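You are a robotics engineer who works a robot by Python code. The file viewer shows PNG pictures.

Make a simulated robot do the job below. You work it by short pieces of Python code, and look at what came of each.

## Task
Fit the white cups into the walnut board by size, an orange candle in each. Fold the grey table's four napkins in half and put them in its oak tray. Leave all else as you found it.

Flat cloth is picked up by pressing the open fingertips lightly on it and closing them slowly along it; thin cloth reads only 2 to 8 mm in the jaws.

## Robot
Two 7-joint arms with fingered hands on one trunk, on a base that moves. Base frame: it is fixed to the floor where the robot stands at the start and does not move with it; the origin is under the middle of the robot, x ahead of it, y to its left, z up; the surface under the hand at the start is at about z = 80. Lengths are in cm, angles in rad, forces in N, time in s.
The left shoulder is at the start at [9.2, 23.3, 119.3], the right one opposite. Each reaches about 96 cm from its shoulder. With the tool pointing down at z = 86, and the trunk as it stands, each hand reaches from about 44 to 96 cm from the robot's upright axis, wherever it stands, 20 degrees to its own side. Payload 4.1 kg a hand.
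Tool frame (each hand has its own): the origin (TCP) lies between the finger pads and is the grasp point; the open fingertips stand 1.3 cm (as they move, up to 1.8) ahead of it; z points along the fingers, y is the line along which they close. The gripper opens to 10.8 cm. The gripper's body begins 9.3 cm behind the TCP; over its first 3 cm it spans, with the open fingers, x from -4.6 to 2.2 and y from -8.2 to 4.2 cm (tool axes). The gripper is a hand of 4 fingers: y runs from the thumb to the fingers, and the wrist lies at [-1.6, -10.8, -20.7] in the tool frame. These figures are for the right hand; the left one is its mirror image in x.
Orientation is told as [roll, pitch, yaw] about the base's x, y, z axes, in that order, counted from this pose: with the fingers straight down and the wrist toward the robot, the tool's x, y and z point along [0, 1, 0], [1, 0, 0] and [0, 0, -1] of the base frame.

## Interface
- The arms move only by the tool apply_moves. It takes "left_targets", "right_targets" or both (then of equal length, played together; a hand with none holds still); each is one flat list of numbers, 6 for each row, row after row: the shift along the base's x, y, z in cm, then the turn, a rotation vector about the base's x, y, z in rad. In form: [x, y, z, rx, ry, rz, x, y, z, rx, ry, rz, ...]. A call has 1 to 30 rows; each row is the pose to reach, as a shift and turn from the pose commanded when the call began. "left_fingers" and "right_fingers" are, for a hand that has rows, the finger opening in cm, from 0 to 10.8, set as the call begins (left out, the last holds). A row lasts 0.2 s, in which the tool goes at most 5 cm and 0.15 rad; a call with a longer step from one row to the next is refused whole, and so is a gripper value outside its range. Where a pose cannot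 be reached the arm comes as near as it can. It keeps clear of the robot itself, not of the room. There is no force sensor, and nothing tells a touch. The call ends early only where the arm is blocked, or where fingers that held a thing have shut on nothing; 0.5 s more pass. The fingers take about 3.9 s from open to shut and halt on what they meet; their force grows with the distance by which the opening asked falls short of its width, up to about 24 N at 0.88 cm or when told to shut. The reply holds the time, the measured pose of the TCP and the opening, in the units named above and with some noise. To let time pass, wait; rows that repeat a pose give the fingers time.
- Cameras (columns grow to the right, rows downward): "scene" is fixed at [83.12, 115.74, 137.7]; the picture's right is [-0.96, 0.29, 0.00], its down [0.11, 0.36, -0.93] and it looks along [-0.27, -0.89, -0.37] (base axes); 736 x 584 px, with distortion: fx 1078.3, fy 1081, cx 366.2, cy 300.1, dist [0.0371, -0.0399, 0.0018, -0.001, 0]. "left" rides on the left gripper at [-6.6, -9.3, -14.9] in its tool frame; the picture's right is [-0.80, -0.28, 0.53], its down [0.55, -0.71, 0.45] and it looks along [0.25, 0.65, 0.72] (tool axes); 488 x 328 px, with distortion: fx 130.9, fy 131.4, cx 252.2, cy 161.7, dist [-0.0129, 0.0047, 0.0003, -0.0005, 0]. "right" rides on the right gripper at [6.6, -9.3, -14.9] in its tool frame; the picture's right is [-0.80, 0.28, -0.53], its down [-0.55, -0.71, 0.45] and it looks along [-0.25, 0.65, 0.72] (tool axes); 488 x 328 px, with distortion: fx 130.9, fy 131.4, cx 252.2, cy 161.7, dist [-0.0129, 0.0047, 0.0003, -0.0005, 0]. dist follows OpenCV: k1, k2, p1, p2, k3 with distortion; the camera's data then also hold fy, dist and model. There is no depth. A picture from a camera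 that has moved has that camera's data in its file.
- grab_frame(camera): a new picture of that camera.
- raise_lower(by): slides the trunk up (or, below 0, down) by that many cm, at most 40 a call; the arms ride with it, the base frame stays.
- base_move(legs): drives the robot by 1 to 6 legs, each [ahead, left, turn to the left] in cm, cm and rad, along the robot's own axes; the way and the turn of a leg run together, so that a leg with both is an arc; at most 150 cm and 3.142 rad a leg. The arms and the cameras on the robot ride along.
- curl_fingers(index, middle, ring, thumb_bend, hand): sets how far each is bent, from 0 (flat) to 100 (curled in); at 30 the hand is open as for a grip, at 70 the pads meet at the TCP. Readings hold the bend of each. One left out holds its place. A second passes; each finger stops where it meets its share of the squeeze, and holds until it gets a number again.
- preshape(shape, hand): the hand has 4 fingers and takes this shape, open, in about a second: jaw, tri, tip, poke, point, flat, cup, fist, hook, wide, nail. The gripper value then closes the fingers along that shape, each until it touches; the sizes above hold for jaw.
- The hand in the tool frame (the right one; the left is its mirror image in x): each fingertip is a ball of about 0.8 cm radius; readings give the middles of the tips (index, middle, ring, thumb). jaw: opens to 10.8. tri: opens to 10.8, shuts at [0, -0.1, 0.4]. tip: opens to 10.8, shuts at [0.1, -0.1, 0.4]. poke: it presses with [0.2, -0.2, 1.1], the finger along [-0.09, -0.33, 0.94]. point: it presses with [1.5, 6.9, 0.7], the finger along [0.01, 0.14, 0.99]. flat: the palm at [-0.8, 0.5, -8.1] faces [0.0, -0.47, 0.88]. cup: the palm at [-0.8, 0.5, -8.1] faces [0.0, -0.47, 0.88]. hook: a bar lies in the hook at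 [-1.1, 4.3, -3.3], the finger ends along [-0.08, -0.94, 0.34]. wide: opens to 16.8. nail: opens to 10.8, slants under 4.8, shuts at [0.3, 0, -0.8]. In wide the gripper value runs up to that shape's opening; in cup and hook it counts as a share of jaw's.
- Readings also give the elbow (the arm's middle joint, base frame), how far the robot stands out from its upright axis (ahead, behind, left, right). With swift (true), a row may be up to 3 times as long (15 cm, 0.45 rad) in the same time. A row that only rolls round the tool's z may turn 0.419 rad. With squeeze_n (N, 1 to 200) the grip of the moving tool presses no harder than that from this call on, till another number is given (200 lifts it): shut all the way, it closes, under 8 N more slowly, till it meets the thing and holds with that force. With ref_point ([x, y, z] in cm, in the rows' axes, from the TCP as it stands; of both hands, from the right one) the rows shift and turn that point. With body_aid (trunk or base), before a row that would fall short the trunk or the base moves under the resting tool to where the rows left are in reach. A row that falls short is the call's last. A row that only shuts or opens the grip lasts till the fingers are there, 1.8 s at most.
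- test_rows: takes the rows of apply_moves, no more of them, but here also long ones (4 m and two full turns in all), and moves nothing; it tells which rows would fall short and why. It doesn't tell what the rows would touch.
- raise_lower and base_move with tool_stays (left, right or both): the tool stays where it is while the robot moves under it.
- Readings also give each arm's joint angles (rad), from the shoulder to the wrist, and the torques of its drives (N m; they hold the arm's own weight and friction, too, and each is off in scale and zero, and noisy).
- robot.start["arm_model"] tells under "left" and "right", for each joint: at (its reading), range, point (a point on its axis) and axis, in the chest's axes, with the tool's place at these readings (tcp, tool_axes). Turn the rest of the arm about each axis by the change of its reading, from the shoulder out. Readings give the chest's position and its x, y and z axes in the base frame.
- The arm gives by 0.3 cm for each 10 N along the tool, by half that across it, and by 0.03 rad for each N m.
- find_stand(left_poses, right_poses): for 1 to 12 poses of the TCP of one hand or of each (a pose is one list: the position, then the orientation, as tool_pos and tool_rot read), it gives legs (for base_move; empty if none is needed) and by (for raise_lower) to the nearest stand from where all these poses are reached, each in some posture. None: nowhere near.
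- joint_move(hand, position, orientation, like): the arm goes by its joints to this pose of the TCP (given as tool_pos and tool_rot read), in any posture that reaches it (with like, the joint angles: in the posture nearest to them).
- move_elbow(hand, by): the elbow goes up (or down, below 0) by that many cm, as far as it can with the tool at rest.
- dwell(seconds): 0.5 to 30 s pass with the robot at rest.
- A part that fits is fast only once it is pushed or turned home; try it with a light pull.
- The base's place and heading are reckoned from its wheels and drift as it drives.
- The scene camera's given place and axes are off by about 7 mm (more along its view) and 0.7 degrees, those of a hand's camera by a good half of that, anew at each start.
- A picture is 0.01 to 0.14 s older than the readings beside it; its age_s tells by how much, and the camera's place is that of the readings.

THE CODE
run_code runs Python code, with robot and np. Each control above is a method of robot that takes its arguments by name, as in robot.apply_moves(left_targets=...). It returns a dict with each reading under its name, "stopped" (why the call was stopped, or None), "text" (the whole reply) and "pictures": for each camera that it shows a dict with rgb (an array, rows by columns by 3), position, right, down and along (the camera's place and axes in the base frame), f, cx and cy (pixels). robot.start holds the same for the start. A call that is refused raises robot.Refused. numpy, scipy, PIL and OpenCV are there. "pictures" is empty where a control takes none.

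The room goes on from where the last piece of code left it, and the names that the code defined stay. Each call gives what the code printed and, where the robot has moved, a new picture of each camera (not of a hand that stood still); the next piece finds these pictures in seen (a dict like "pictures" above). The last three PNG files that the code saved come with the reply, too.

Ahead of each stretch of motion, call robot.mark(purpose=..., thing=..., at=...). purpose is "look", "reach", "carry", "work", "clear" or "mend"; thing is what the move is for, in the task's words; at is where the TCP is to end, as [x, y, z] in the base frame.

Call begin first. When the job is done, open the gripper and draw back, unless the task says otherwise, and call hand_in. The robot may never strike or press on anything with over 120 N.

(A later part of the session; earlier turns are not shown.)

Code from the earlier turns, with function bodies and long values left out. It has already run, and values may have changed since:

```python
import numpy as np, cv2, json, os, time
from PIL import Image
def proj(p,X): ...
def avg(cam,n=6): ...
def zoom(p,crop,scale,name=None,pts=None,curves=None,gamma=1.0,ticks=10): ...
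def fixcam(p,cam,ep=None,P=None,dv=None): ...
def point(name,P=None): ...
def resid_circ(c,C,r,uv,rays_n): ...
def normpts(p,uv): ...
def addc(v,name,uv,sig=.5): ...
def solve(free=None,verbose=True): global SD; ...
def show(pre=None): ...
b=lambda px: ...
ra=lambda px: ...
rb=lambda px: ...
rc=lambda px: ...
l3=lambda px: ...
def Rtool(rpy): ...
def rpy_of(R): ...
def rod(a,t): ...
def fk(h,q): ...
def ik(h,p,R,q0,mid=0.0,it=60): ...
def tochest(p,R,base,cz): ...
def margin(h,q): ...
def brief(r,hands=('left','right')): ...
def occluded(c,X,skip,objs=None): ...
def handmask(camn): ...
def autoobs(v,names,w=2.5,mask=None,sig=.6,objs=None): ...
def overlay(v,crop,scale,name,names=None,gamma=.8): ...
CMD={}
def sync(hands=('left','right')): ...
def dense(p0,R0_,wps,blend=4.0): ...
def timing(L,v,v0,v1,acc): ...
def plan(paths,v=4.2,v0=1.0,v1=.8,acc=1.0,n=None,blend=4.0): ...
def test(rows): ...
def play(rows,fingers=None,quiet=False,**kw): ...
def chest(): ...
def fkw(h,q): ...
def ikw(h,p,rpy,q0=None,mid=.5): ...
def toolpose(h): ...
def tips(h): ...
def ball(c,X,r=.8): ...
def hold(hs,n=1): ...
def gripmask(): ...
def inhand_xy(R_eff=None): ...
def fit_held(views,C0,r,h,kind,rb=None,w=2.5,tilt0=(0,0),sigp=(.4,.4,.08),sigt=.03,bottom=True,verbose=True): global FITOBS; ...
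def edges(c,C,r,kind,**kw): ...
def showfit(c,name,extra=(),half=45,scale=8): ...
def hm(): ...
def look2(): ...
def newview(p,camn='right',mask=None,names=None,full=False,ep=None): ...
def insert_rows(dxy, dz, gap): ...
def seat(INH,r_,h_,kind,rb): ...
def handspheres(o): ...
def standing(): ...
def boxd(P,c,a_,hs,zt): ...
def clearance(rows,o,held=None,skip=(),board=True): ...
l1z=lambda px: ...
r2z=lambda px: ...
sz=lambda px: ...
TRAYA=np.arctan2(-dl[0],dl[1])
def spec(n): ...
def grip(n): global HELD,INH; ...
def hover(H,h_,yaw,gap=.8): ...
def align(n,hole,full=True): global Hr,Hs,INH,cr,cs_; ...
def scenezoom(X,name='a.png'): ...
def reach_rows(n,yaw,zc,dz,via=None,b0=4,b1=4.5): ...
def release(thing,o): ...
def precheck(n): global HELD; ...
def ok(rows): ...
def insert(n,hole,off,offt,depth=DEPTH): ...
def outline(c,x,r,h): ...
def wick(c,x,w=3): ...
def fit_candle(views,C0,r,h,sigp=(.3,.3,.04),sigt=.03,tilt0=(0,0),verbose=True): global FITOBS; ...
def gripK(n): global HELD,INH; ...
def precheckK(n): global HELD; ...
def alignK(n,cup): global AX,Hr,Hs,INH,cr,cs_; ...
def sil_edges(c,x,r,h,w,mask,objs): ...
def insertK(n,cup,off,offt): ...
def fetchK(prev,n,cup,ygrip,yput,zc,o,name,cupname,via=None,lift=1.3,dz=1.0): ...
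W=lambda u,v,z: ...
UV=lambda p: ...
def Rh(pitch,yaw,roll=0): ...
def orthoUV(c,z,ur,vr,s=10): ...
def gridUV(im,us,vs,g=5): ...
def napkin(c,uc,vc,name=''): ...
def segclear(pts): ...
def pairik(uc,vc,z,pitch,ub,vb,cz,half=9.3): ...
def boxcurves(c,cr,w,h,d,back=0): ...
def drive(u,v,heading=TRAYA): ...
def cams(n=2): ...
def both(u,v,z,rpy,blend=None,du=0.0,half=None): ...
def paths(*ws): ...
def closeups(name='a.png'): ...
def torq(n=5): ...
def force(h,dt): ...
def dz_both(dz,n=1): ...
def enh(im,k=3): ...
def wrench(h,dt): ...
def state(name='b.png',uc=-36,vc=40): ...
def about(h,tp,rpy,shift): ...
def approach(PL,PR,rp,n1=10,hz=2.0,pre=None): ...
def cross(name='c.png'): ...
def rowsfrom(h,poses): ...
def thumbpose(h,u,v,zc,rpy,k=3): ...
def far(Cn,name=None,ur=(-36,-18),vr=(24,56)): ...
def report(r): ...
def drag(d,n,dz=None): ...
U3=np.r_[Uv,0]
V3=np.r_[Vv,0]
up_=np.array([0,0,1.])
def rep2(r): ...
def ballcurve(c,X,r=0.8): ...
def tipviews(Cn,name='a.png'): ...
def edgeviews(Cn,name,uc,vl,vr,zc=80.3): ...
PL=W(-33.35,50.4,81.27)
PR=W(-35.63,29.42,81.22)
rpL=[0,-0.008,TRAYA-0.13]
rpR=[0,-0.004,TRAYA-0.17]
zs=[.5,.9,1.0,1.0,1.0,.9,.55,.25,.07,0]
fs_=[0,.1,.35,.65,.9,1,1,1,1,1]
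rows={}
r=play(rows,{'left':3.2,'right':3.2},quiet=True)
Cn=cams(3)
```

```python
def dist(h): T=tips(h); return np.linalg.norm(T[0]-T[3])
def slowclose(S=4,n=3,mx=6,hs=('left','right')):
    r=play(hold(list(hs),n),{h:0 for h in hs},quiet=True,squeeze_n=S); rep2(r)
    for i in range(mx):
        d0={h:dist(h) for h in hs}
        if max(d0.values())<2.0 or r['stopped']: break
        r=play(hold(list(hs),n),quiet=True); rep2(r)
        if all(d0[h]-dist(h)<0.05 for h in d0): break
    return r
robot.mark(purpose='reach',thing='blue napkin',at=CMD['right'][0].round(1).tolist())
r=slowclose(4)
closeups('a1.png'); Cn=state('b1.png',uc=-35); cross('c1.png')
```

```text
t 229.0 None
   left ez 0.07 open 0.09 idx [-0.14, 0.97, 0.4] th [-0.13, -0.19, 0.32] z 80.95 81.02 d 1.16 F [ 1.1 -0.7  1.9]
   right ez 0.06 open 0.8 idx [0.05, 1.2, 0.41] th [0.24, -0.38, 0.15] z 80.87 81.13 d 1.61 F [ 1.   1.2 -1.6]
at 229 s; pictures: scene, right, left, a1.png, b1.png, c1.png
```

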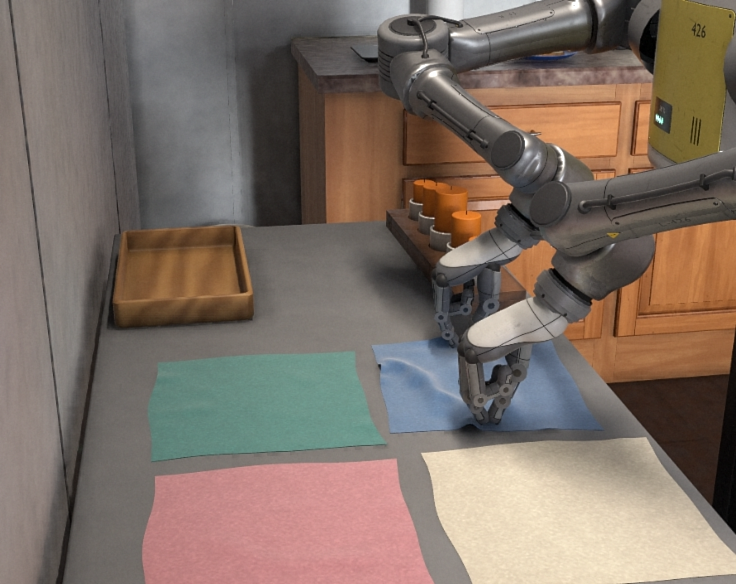

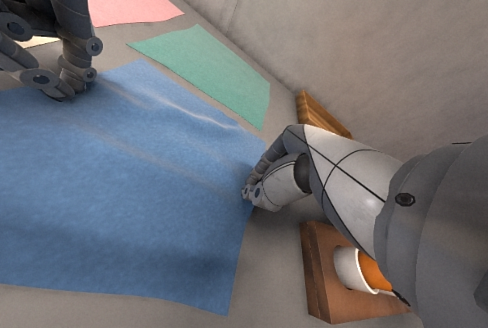

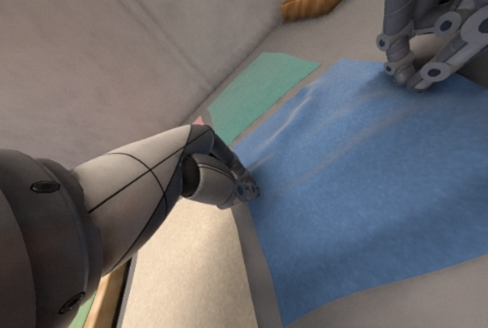

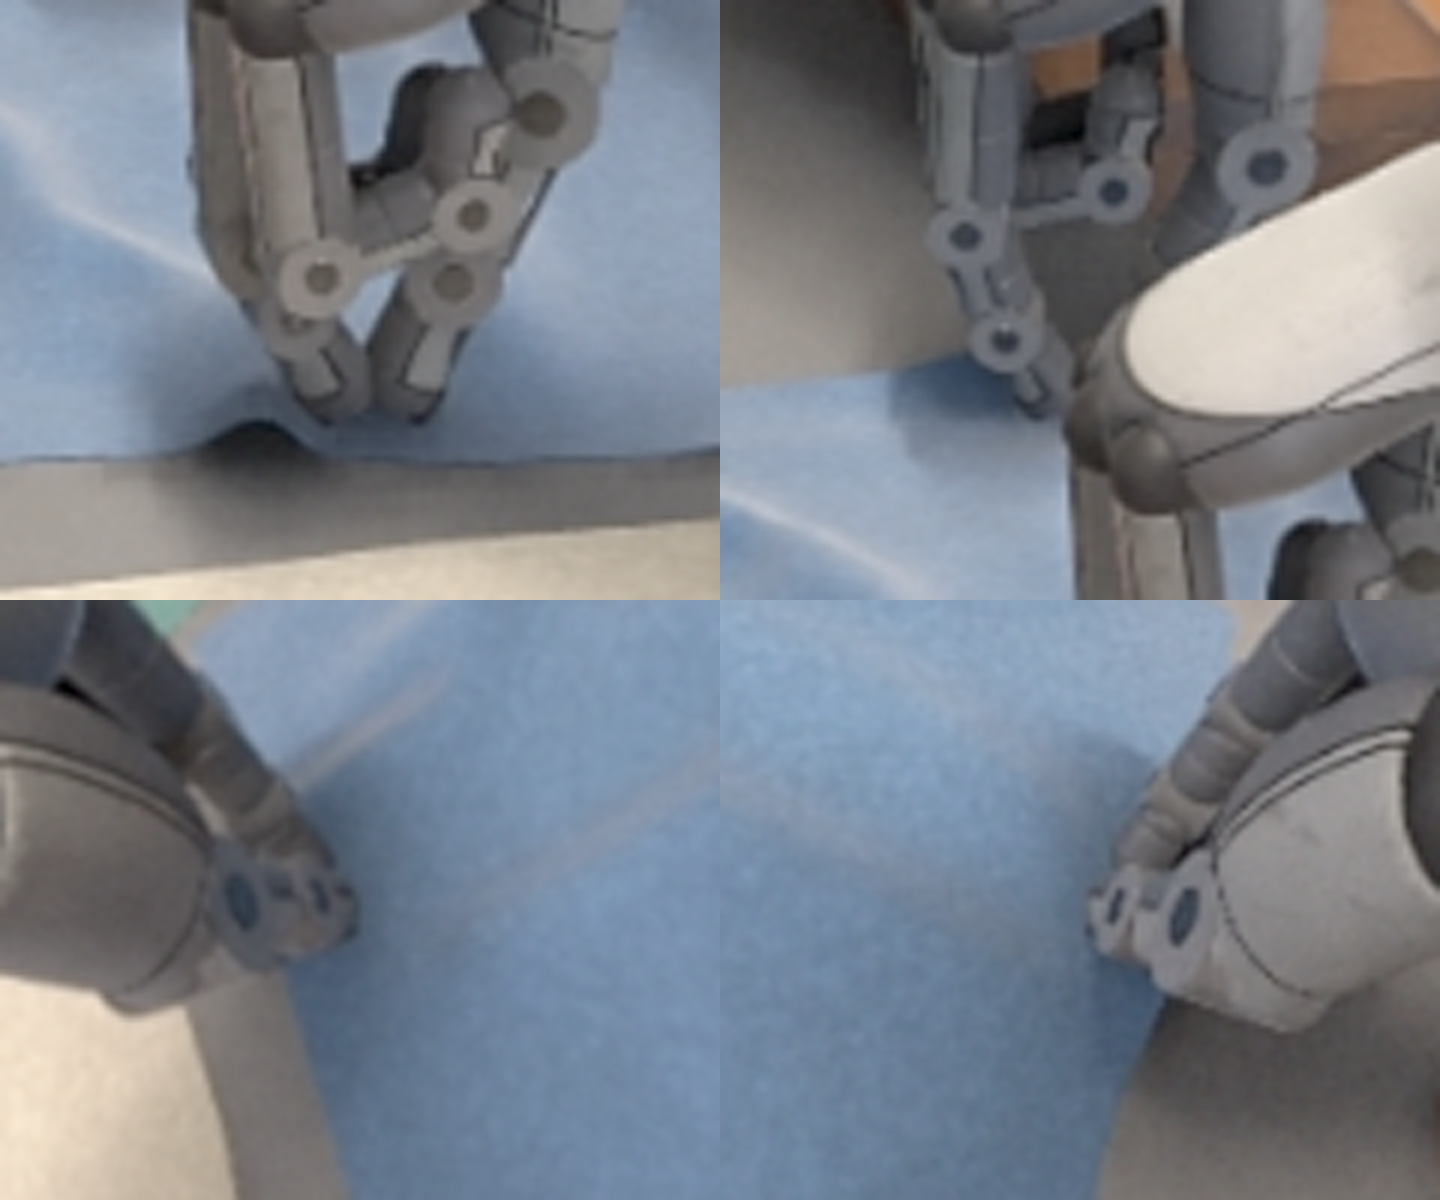

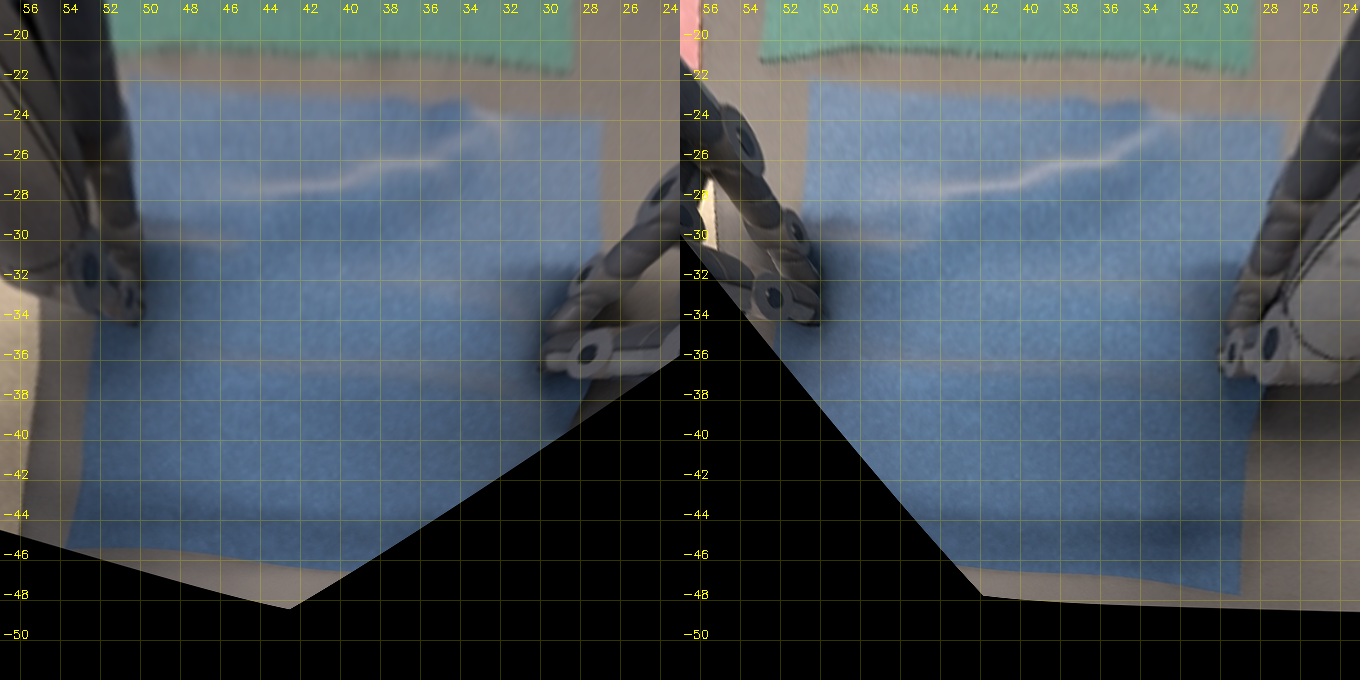

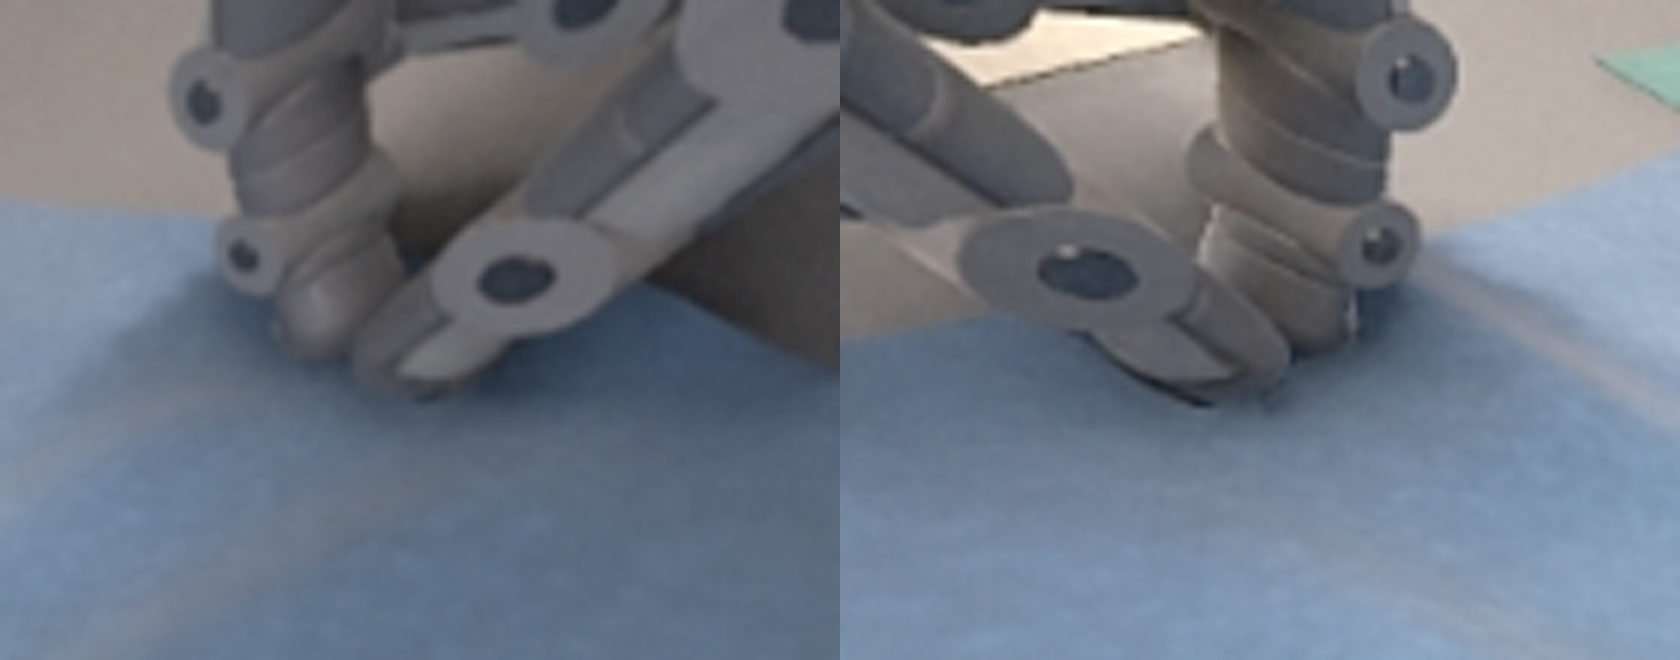

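```python
IDX=np.array([0,6.03,0.37])
def idxpose(u,v,zc,rpy,tp=IDX): return W(u,v,zc)-Rtool(rpy)@tp
rpI=[0,0.10,TRAYA-0.12]
PL=idxpose(-31.75,49.45,80.75,rpI); PR=idxpose(-34.1,29.7,80.68,rpI)
ps={h:[(CMD[h][0]+[0,0,1.8],rpy_of(CMD[h][1]),1.0),(P_+[0,0,1.6],rpI)] for h,P_ in (('left',PL),('right',PR))}
rows=plan(ps,n=15,v=3.0,v0=1.0,v1=.3,acc=.7)
for h in rows:
    rows[h][0,2]=max(rows[h][0,2],0.7); rows[h][1,2]=max(rows[h][1,2],1.4)
    t=np.repeat(rows[h][-1:],5,0); t[:,2]-=1.6*np.array([.3,.6,.82,.94,1]); rows[h]=np.r_[rows[h],t]
ok(rows)
robot.mark(purpose='mend',thing='blue napkin',at=PR.round(1).tolist())
r=play(rows,{'left':10.8,'right':10.8},quiet=True); rep2(r)
for h in ('left','right'): print(h,[np.round(UV(t),2) for t in tips(h)[[0,3]]])
S5=avg('scene',3); zoom(S5,(340,300,625,445),5,'a2.png',gamma=.9); Cn=state('b2.png',uc=-35)
```

```text
20 rows: every row is in reach
t 233.5 None
   left ez 0.03 open 10.5 idx [0.04, 6.19, 0.31] th [0.72, -6.02, 0.16] z 80.84 82.18 d 12.23 F [ 0.9 -1.9  0.6]
   right ez 0.03 open 10.23 idx [0.05, 6.12, 0.3] th [-0.7, -6.14, 0.13] z 80.79 82.14 d 12.28 F [0.6 0.7 1. ]
left [array([-31.58,  49.52]), array([-43.56,  51.6 ])]
right [array([-33.99,  29.71]), array([-46.18,  30.44])]
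at 233 s; pictures: scene, right, left, a2.png, b2.png
```

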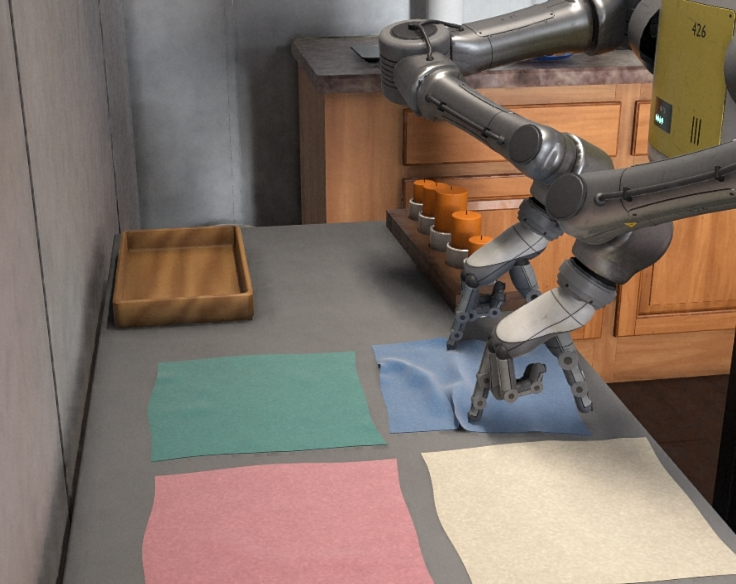

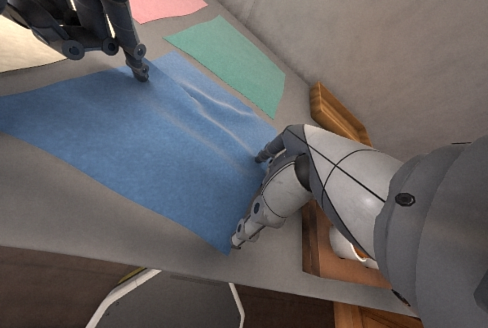

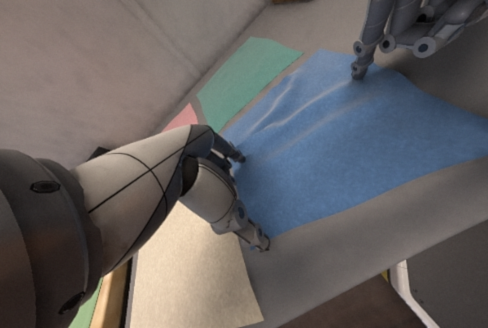

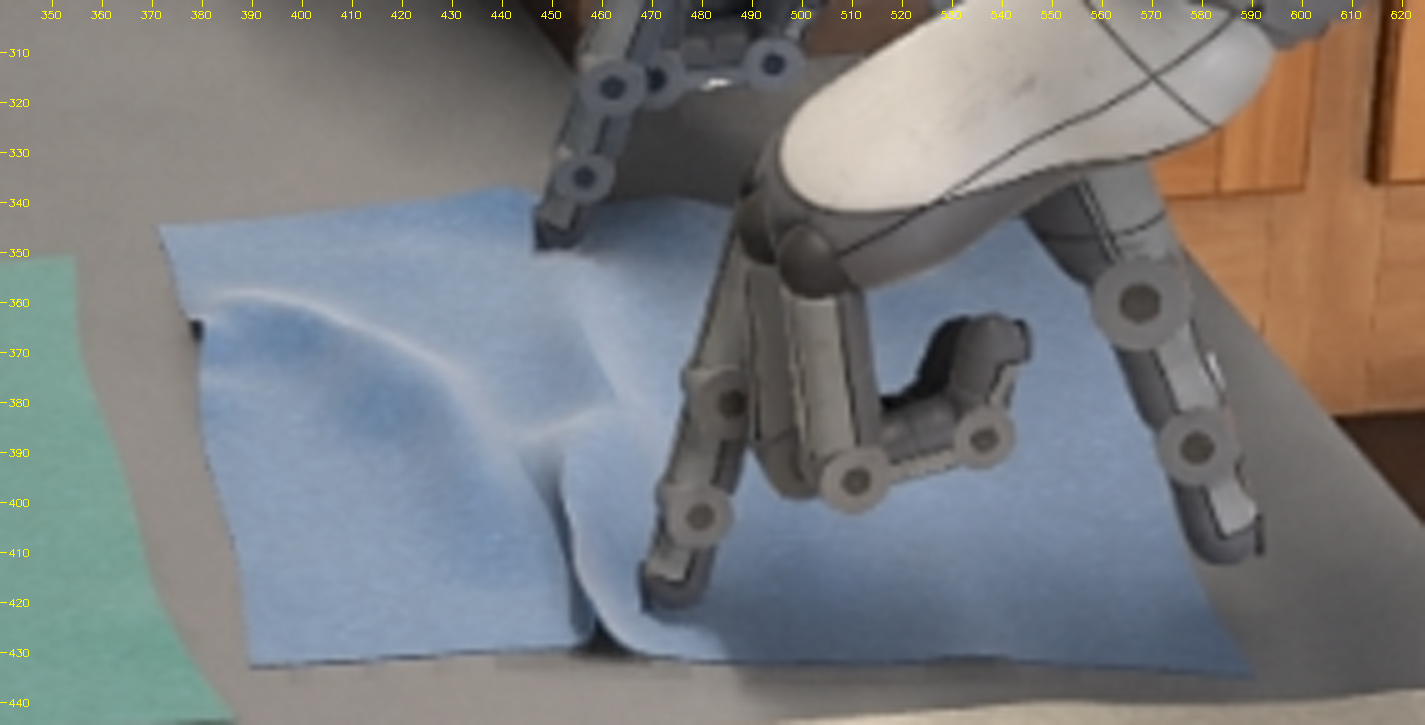

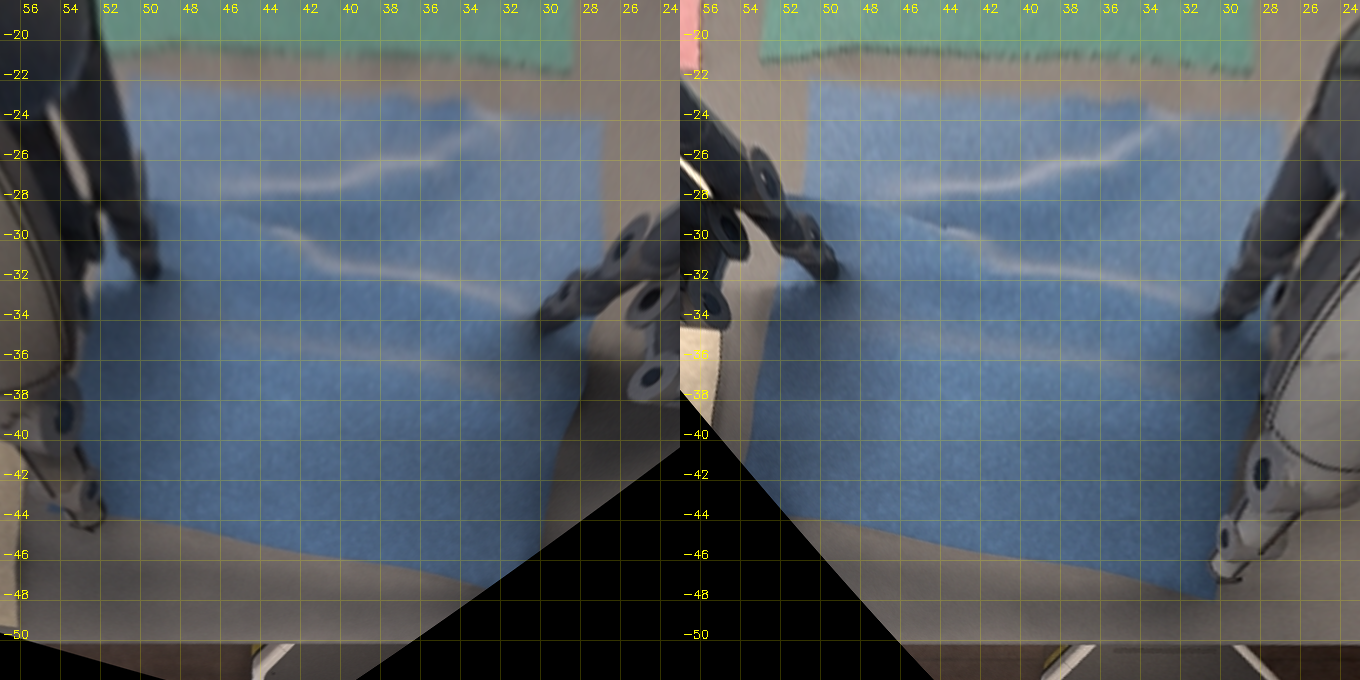

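```python
dL=U3*np.cos(.2)-V3*np.sin(.2); dR=U3*np.cos(.15)-V3*np.sin(.15)
seqL=[dL*.1+up_*.45,dL*.8+up_*.6,dL*1.3+up_*.4,dL*1.3+up_*.05,dL*1.3-up_*.13]
seqR=[up_*0,up_*0,-up_*.03,-up_*.08,-up_*.12]
prof=np.r_[np.linspace(0,.7,6)[1:],np.linspace(.7,-1.3,16)[1:]]
L=np.array([np.r_[p,0,0,0] for p in seqL+[seqL[-1]+dL*x for x in prof]]); Rr=np.array([np.r_[p,0,0,0] for p in seqR+[seqR[-1]+dR*x for x in prof]])
robot.mark(purpose='work',thing='blue napkin',at=(CMD['right'][0]+Rr[-1,:3]).round(1).tolist())
r=play({'left':L,'right':Rr},quiet=True); rep2(r)
for h in ('left','right'): print(h,[np.round(UV(t),2) for t in tips(h)[[0,3]]])
S5=avg('scene',3); zoom(S5,(340,300,625,445),5,'a3.png',gamma=.9); Cn=state('b3.png',uc=-35)
```

```text
t 238.8 None
   left ez 0.17 open 9.97 idx [-0.04, 5.38, 0.65] th [0.72, -6.02, 0.16] z 80.62 82.15 d 11.44 F [ 1.8 -1.2  4.5]
   right ez 0.16 open 10.03 idx [-0.02, 5.42, 0.49] th [-0.7, -6.14, 0.13] z 80.74 82.09 d 11.59 F [5.5 0.3 7.2]
left [array([-32.31,  49.42]), array([-43.44,  51.52])]
right [array([-35.82,  29.84]), array([-47.3,  30.6])]
at 239 s; pictures: scene, right, left, a3.png, b3.png
```

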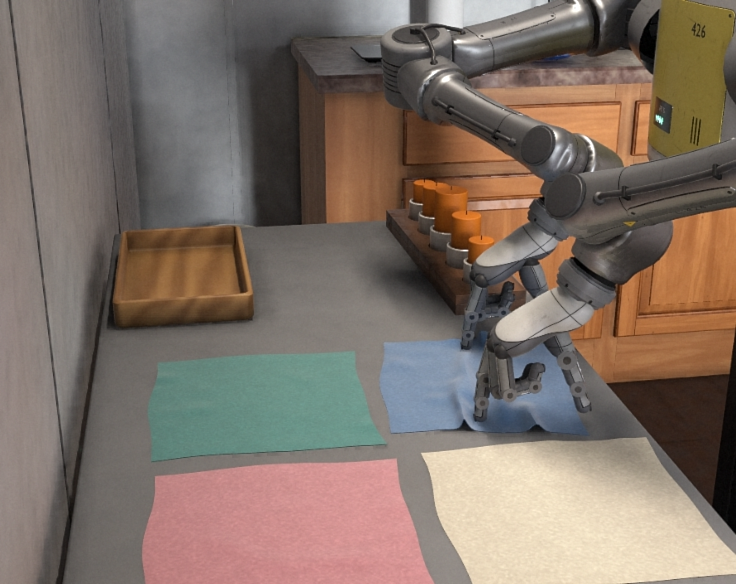

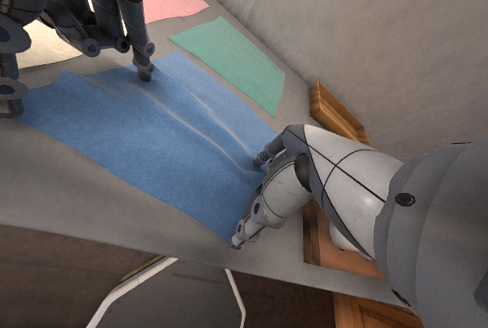

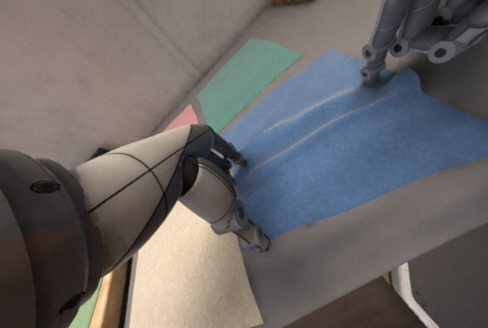

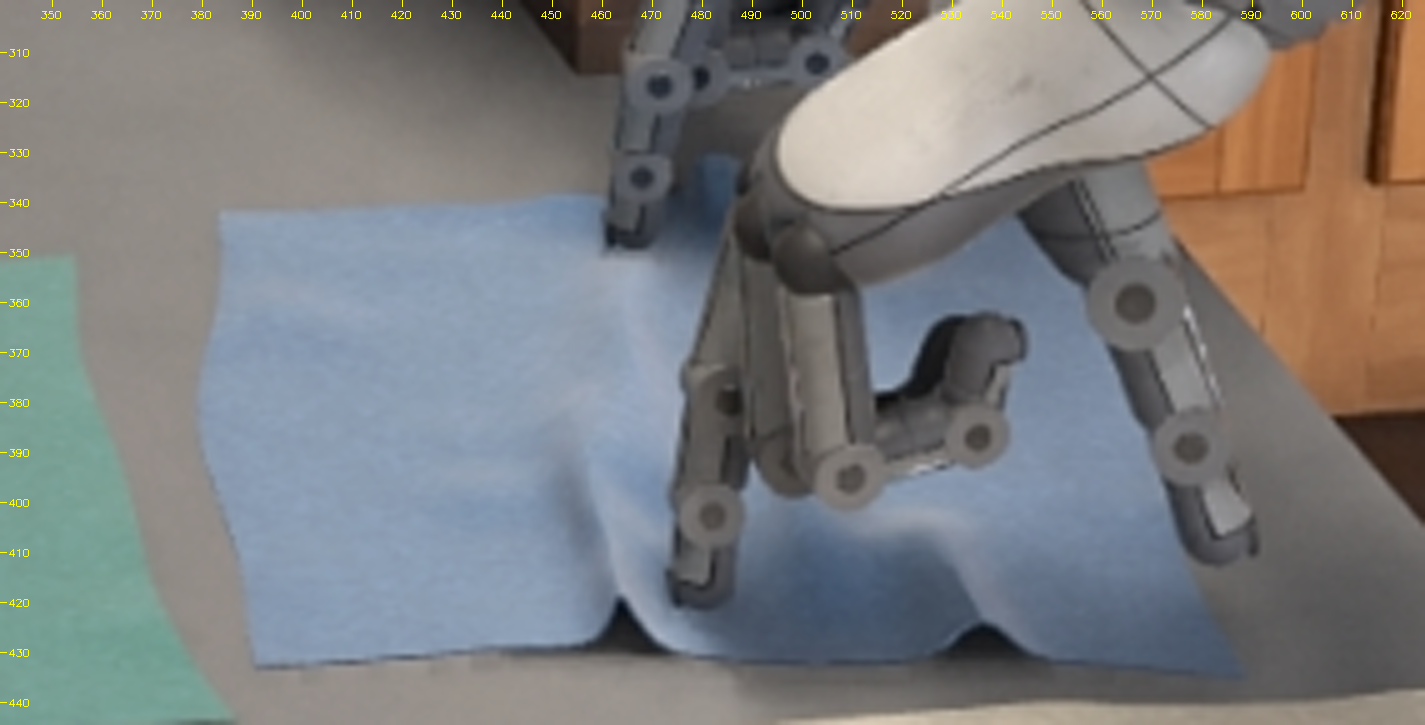

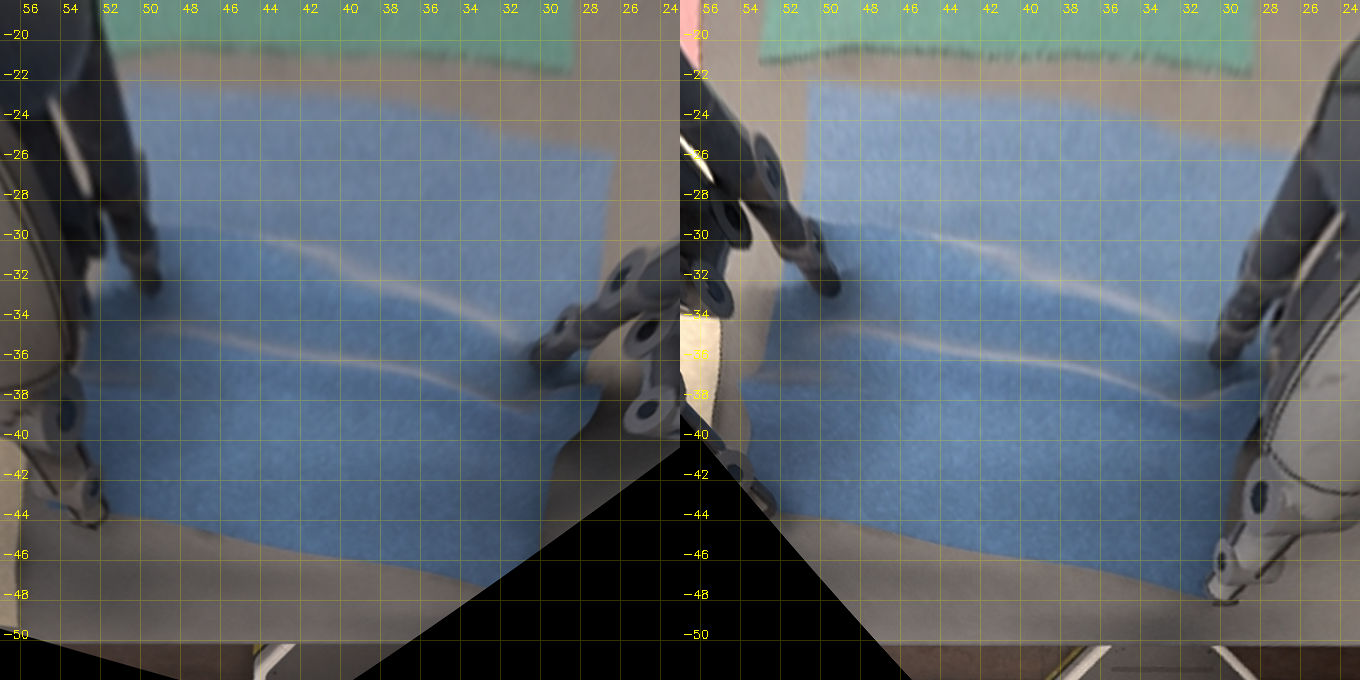

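```python
rpB=[0,0,TRAYA-0.19]
PL=W(-32.75,49.95,81.04); PR=W(-36.45,30.6,80.98)
ps={h:[(CMD[h][0]+[0,0,2.3],rpy_of(CMD[h][1]),0.8),(P_+[0,0,2.6],rpB)] for h,P_ in (('left',PL),('right',PR))}
rows=plan(ps,n=8,v=3.0,v0=1.0,v1=.3,acc=.7)
for h in rows:
    t=np.repeat(rows[h][-1:],5,0); t[:,2]-=2.6*np.array([.3,.6,.82,.94,1]); rows[h]=np.r_[rows[h],t]
    print(rows[h][:4,:3].round(2).tolist())
ok(rows)
robot.mark(purpose='reach',thing='blue napkin',at=PR.round(1).tolist())
r=play(rows,{'left':7.2,'right':7.2},quiet=True); rep2(r)
for h in ('left','right'): print(h,[np.round(UV(t),2) for t in tips(h)[[0,3]]])
S5=avg('scene',3); zoom(S5,(340,300,625,445),5,'a4.png',gamma=.9); Cn=state('b4.png',uc=-35)
```

```text
[[0.0, 0.0, 0.72], [0.01, -0.0, 1.7], [0.9, -0.14, 2.25], [2.18, -0.35, 2.19]]
[[0.0, 0.0, 0.72], [0.01, -0.0, 1.68], [0.87, -0.1, 2.25], [2.15, -0.25, 2.19]]
13 rows: every row is in reach
t 244.4 None
   left ez 0.26 open 7.22 idx [0.12, 4.29, 0.43] th [0.42, -4.38, 0.21] z 80.89 81.07 d 8.68 F [ 0.9 -1.2  5. ]
   right ez 0.28 open 7.23 idx [-0.04, 4.34, 0.45] th [-0.54, -4.33, 0.33] z 80.82 80.92 d 8.69 F [1.1 1.6 6.5]
left [array([-28.49,  49.25]), array([-36.95,  51.17])]
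right [array([-32.17,  29.7 ]), array([-40.78,  30.85])]
at 244 s; pictures: scene, right, left, a4.png, b4.png
```

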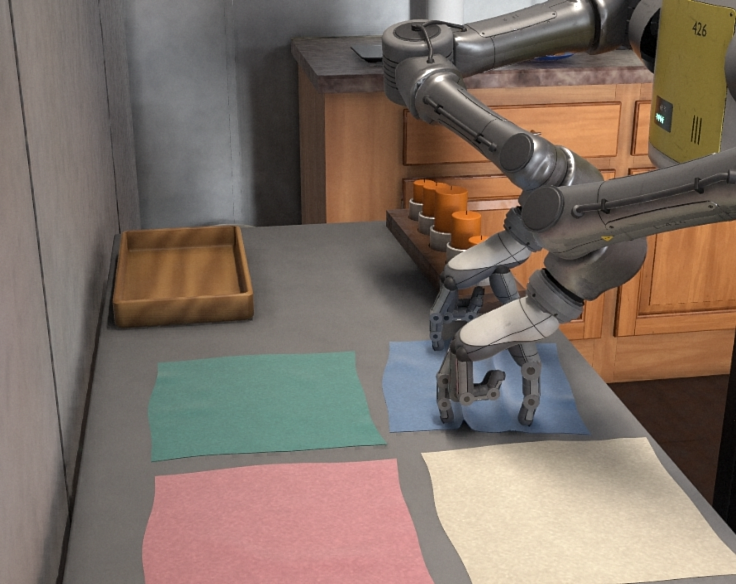

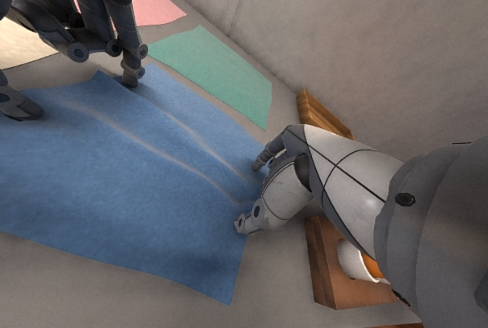

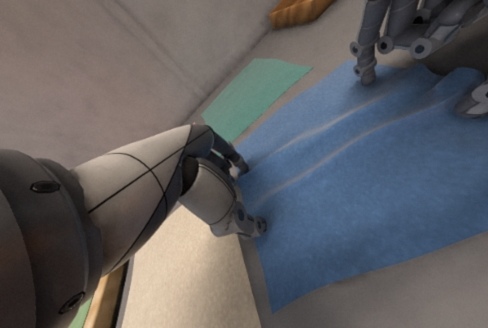

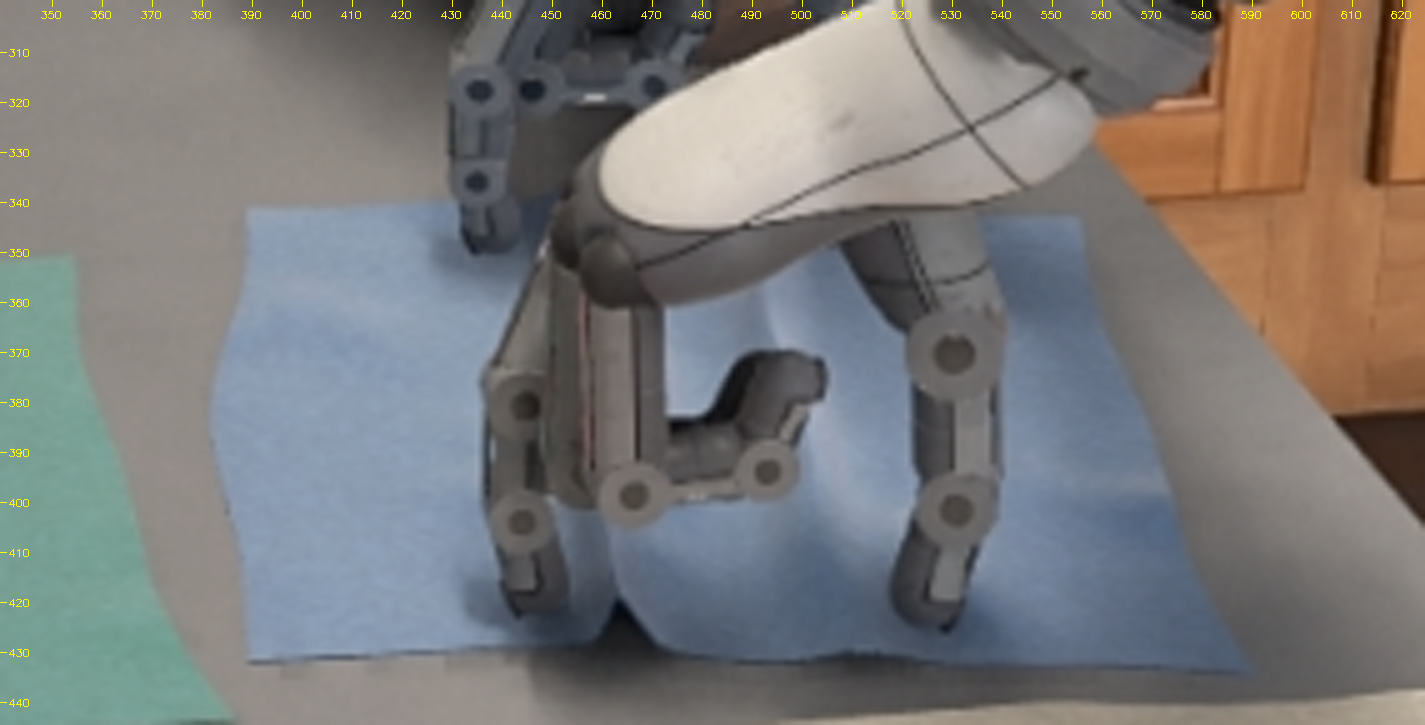

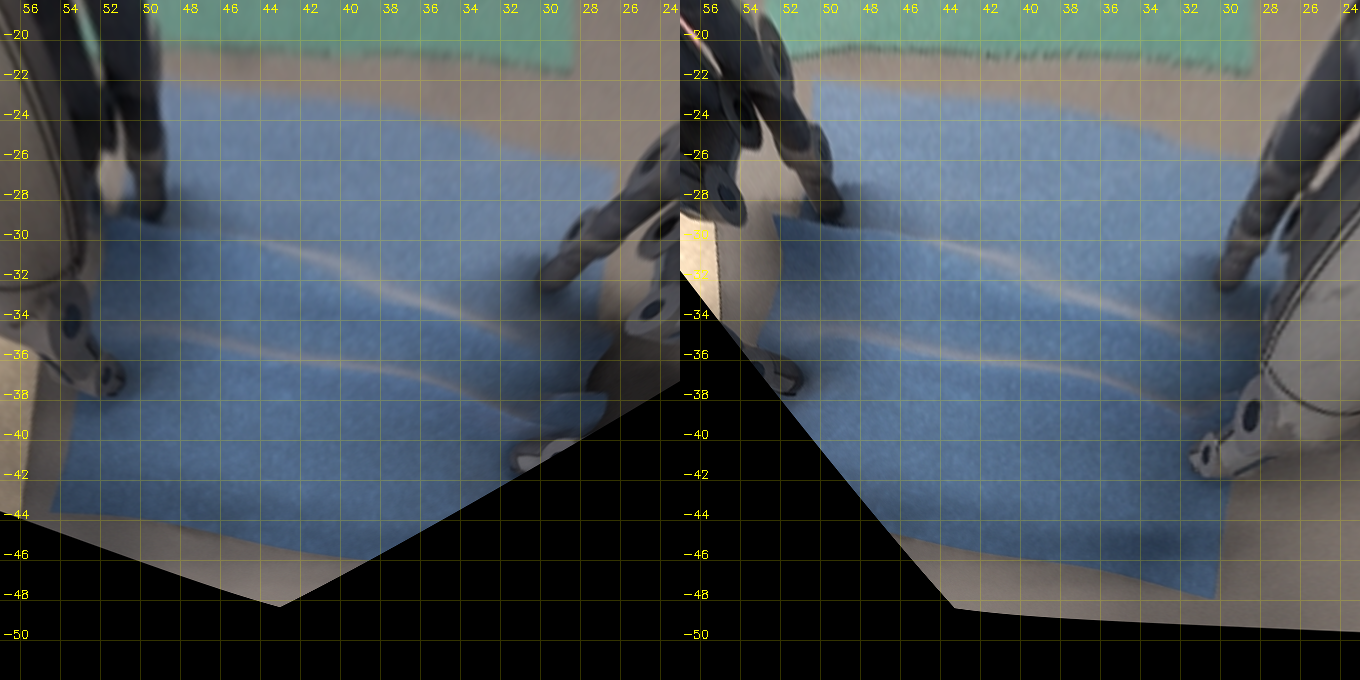

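```python
robot.mark(purpose='reach',thing='blue napkin',at=CMD['right'][0].round(1).tolist())
r=slowclose(6.5,n=2,mx=8)
closeups('a5.png'); Cn=state('b5.png',uc=-35); cross('c5.png')
```

```text
t 246.7 None
   left ez 0.29 open 5.0 idx [-0.02, 3.4, 0.37] th [0.14, -2.73, 0.17] z 80.98 81.14 d 6.14 F [ 6.4 -3.   6.3]
   right ez 0.21 open 3.45 idx [0.08, 1.97, 0.21] th [-0.09, -1.94, 0.13] z 80.98 81.06 d 3.91 F [ 2.7 -0.1  7.1]
t 247.6 None
   left ez 0.26 open 3.3 idx [-0.1, 2.25, 0.26] th [0.03, -1.67, 0.15] z 81.05 81.14 d 3.92 F [ 2.5 -1.2  4.6]
   right ez 0.24 open 2.43 idx [0.09, 1.27, 0.15] th [-0.02, -1.66, 0.21] z 81.06 81.02 d 2.93 F [-2.2  1.7  6.7]
t 248.5 None
   left ez 0.22 open 2.2 idx [-0.13, 1.39, 0.3] th [-0.12, -1.02, 0.14] z 80.96 81.12 d 2.42 F [ 1.  -1.7  4.4]
   right ez 0.25 open 1.65 idx [0.11, 0.97, 0.32] th [0.03, -1.31, 0.22] z 80.91 81.02 d 2.28 F [-0.7  2.3  5.7]
t 249.4 None
   left ez 0.21 open 1.79 idx [-0.1, 1.18, 0.3] th [-0.06, -0.94, 0.09] z 80.95 81.16 d 2.13 F [ 1.2 -1.8  3.2]
   right ez 0.24 open 1.46 idx [0.19, 0.78, 0.23] th [0.12, -1.11, 0.22] z 80.99 81.00 d 1.89 F [0.3 2.2 5.7]
t 250.3 None
   left ez 0.25 open 1.41 idx [-0.1, 1.18, 0.3] th [-0.07, -0.88, 0.11] z 80.99 81.18 d 2.07 F [ 2.7 -1.5  5.4]
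   right ez 0.26 open 1.27 idx [0.19, 0.78, 0.23] th [0.12, -1.11, 0.22] z 81.01 81.02 d 1.89 F [0.6 2.8 6.2]
t 251.2 None
   left ez 0.24 open 1.45 idx [-0.04, 1.11, 0.29] th [-0.07, -0.88, 0.11] z 80.99 81.17 d 2.00 F [ 4.2 -2.3  3.1]
   right ez 0.26 open 1.21 idx [0.23, 0.86, 0.33] th [0.12, -1.11, 0.22] z 80.91 81.02 d 1.98 F [-0.3  2.7  6.6]
at 251 s; pictures: scene, right, left, a5.png, b5.png, c5.png
```

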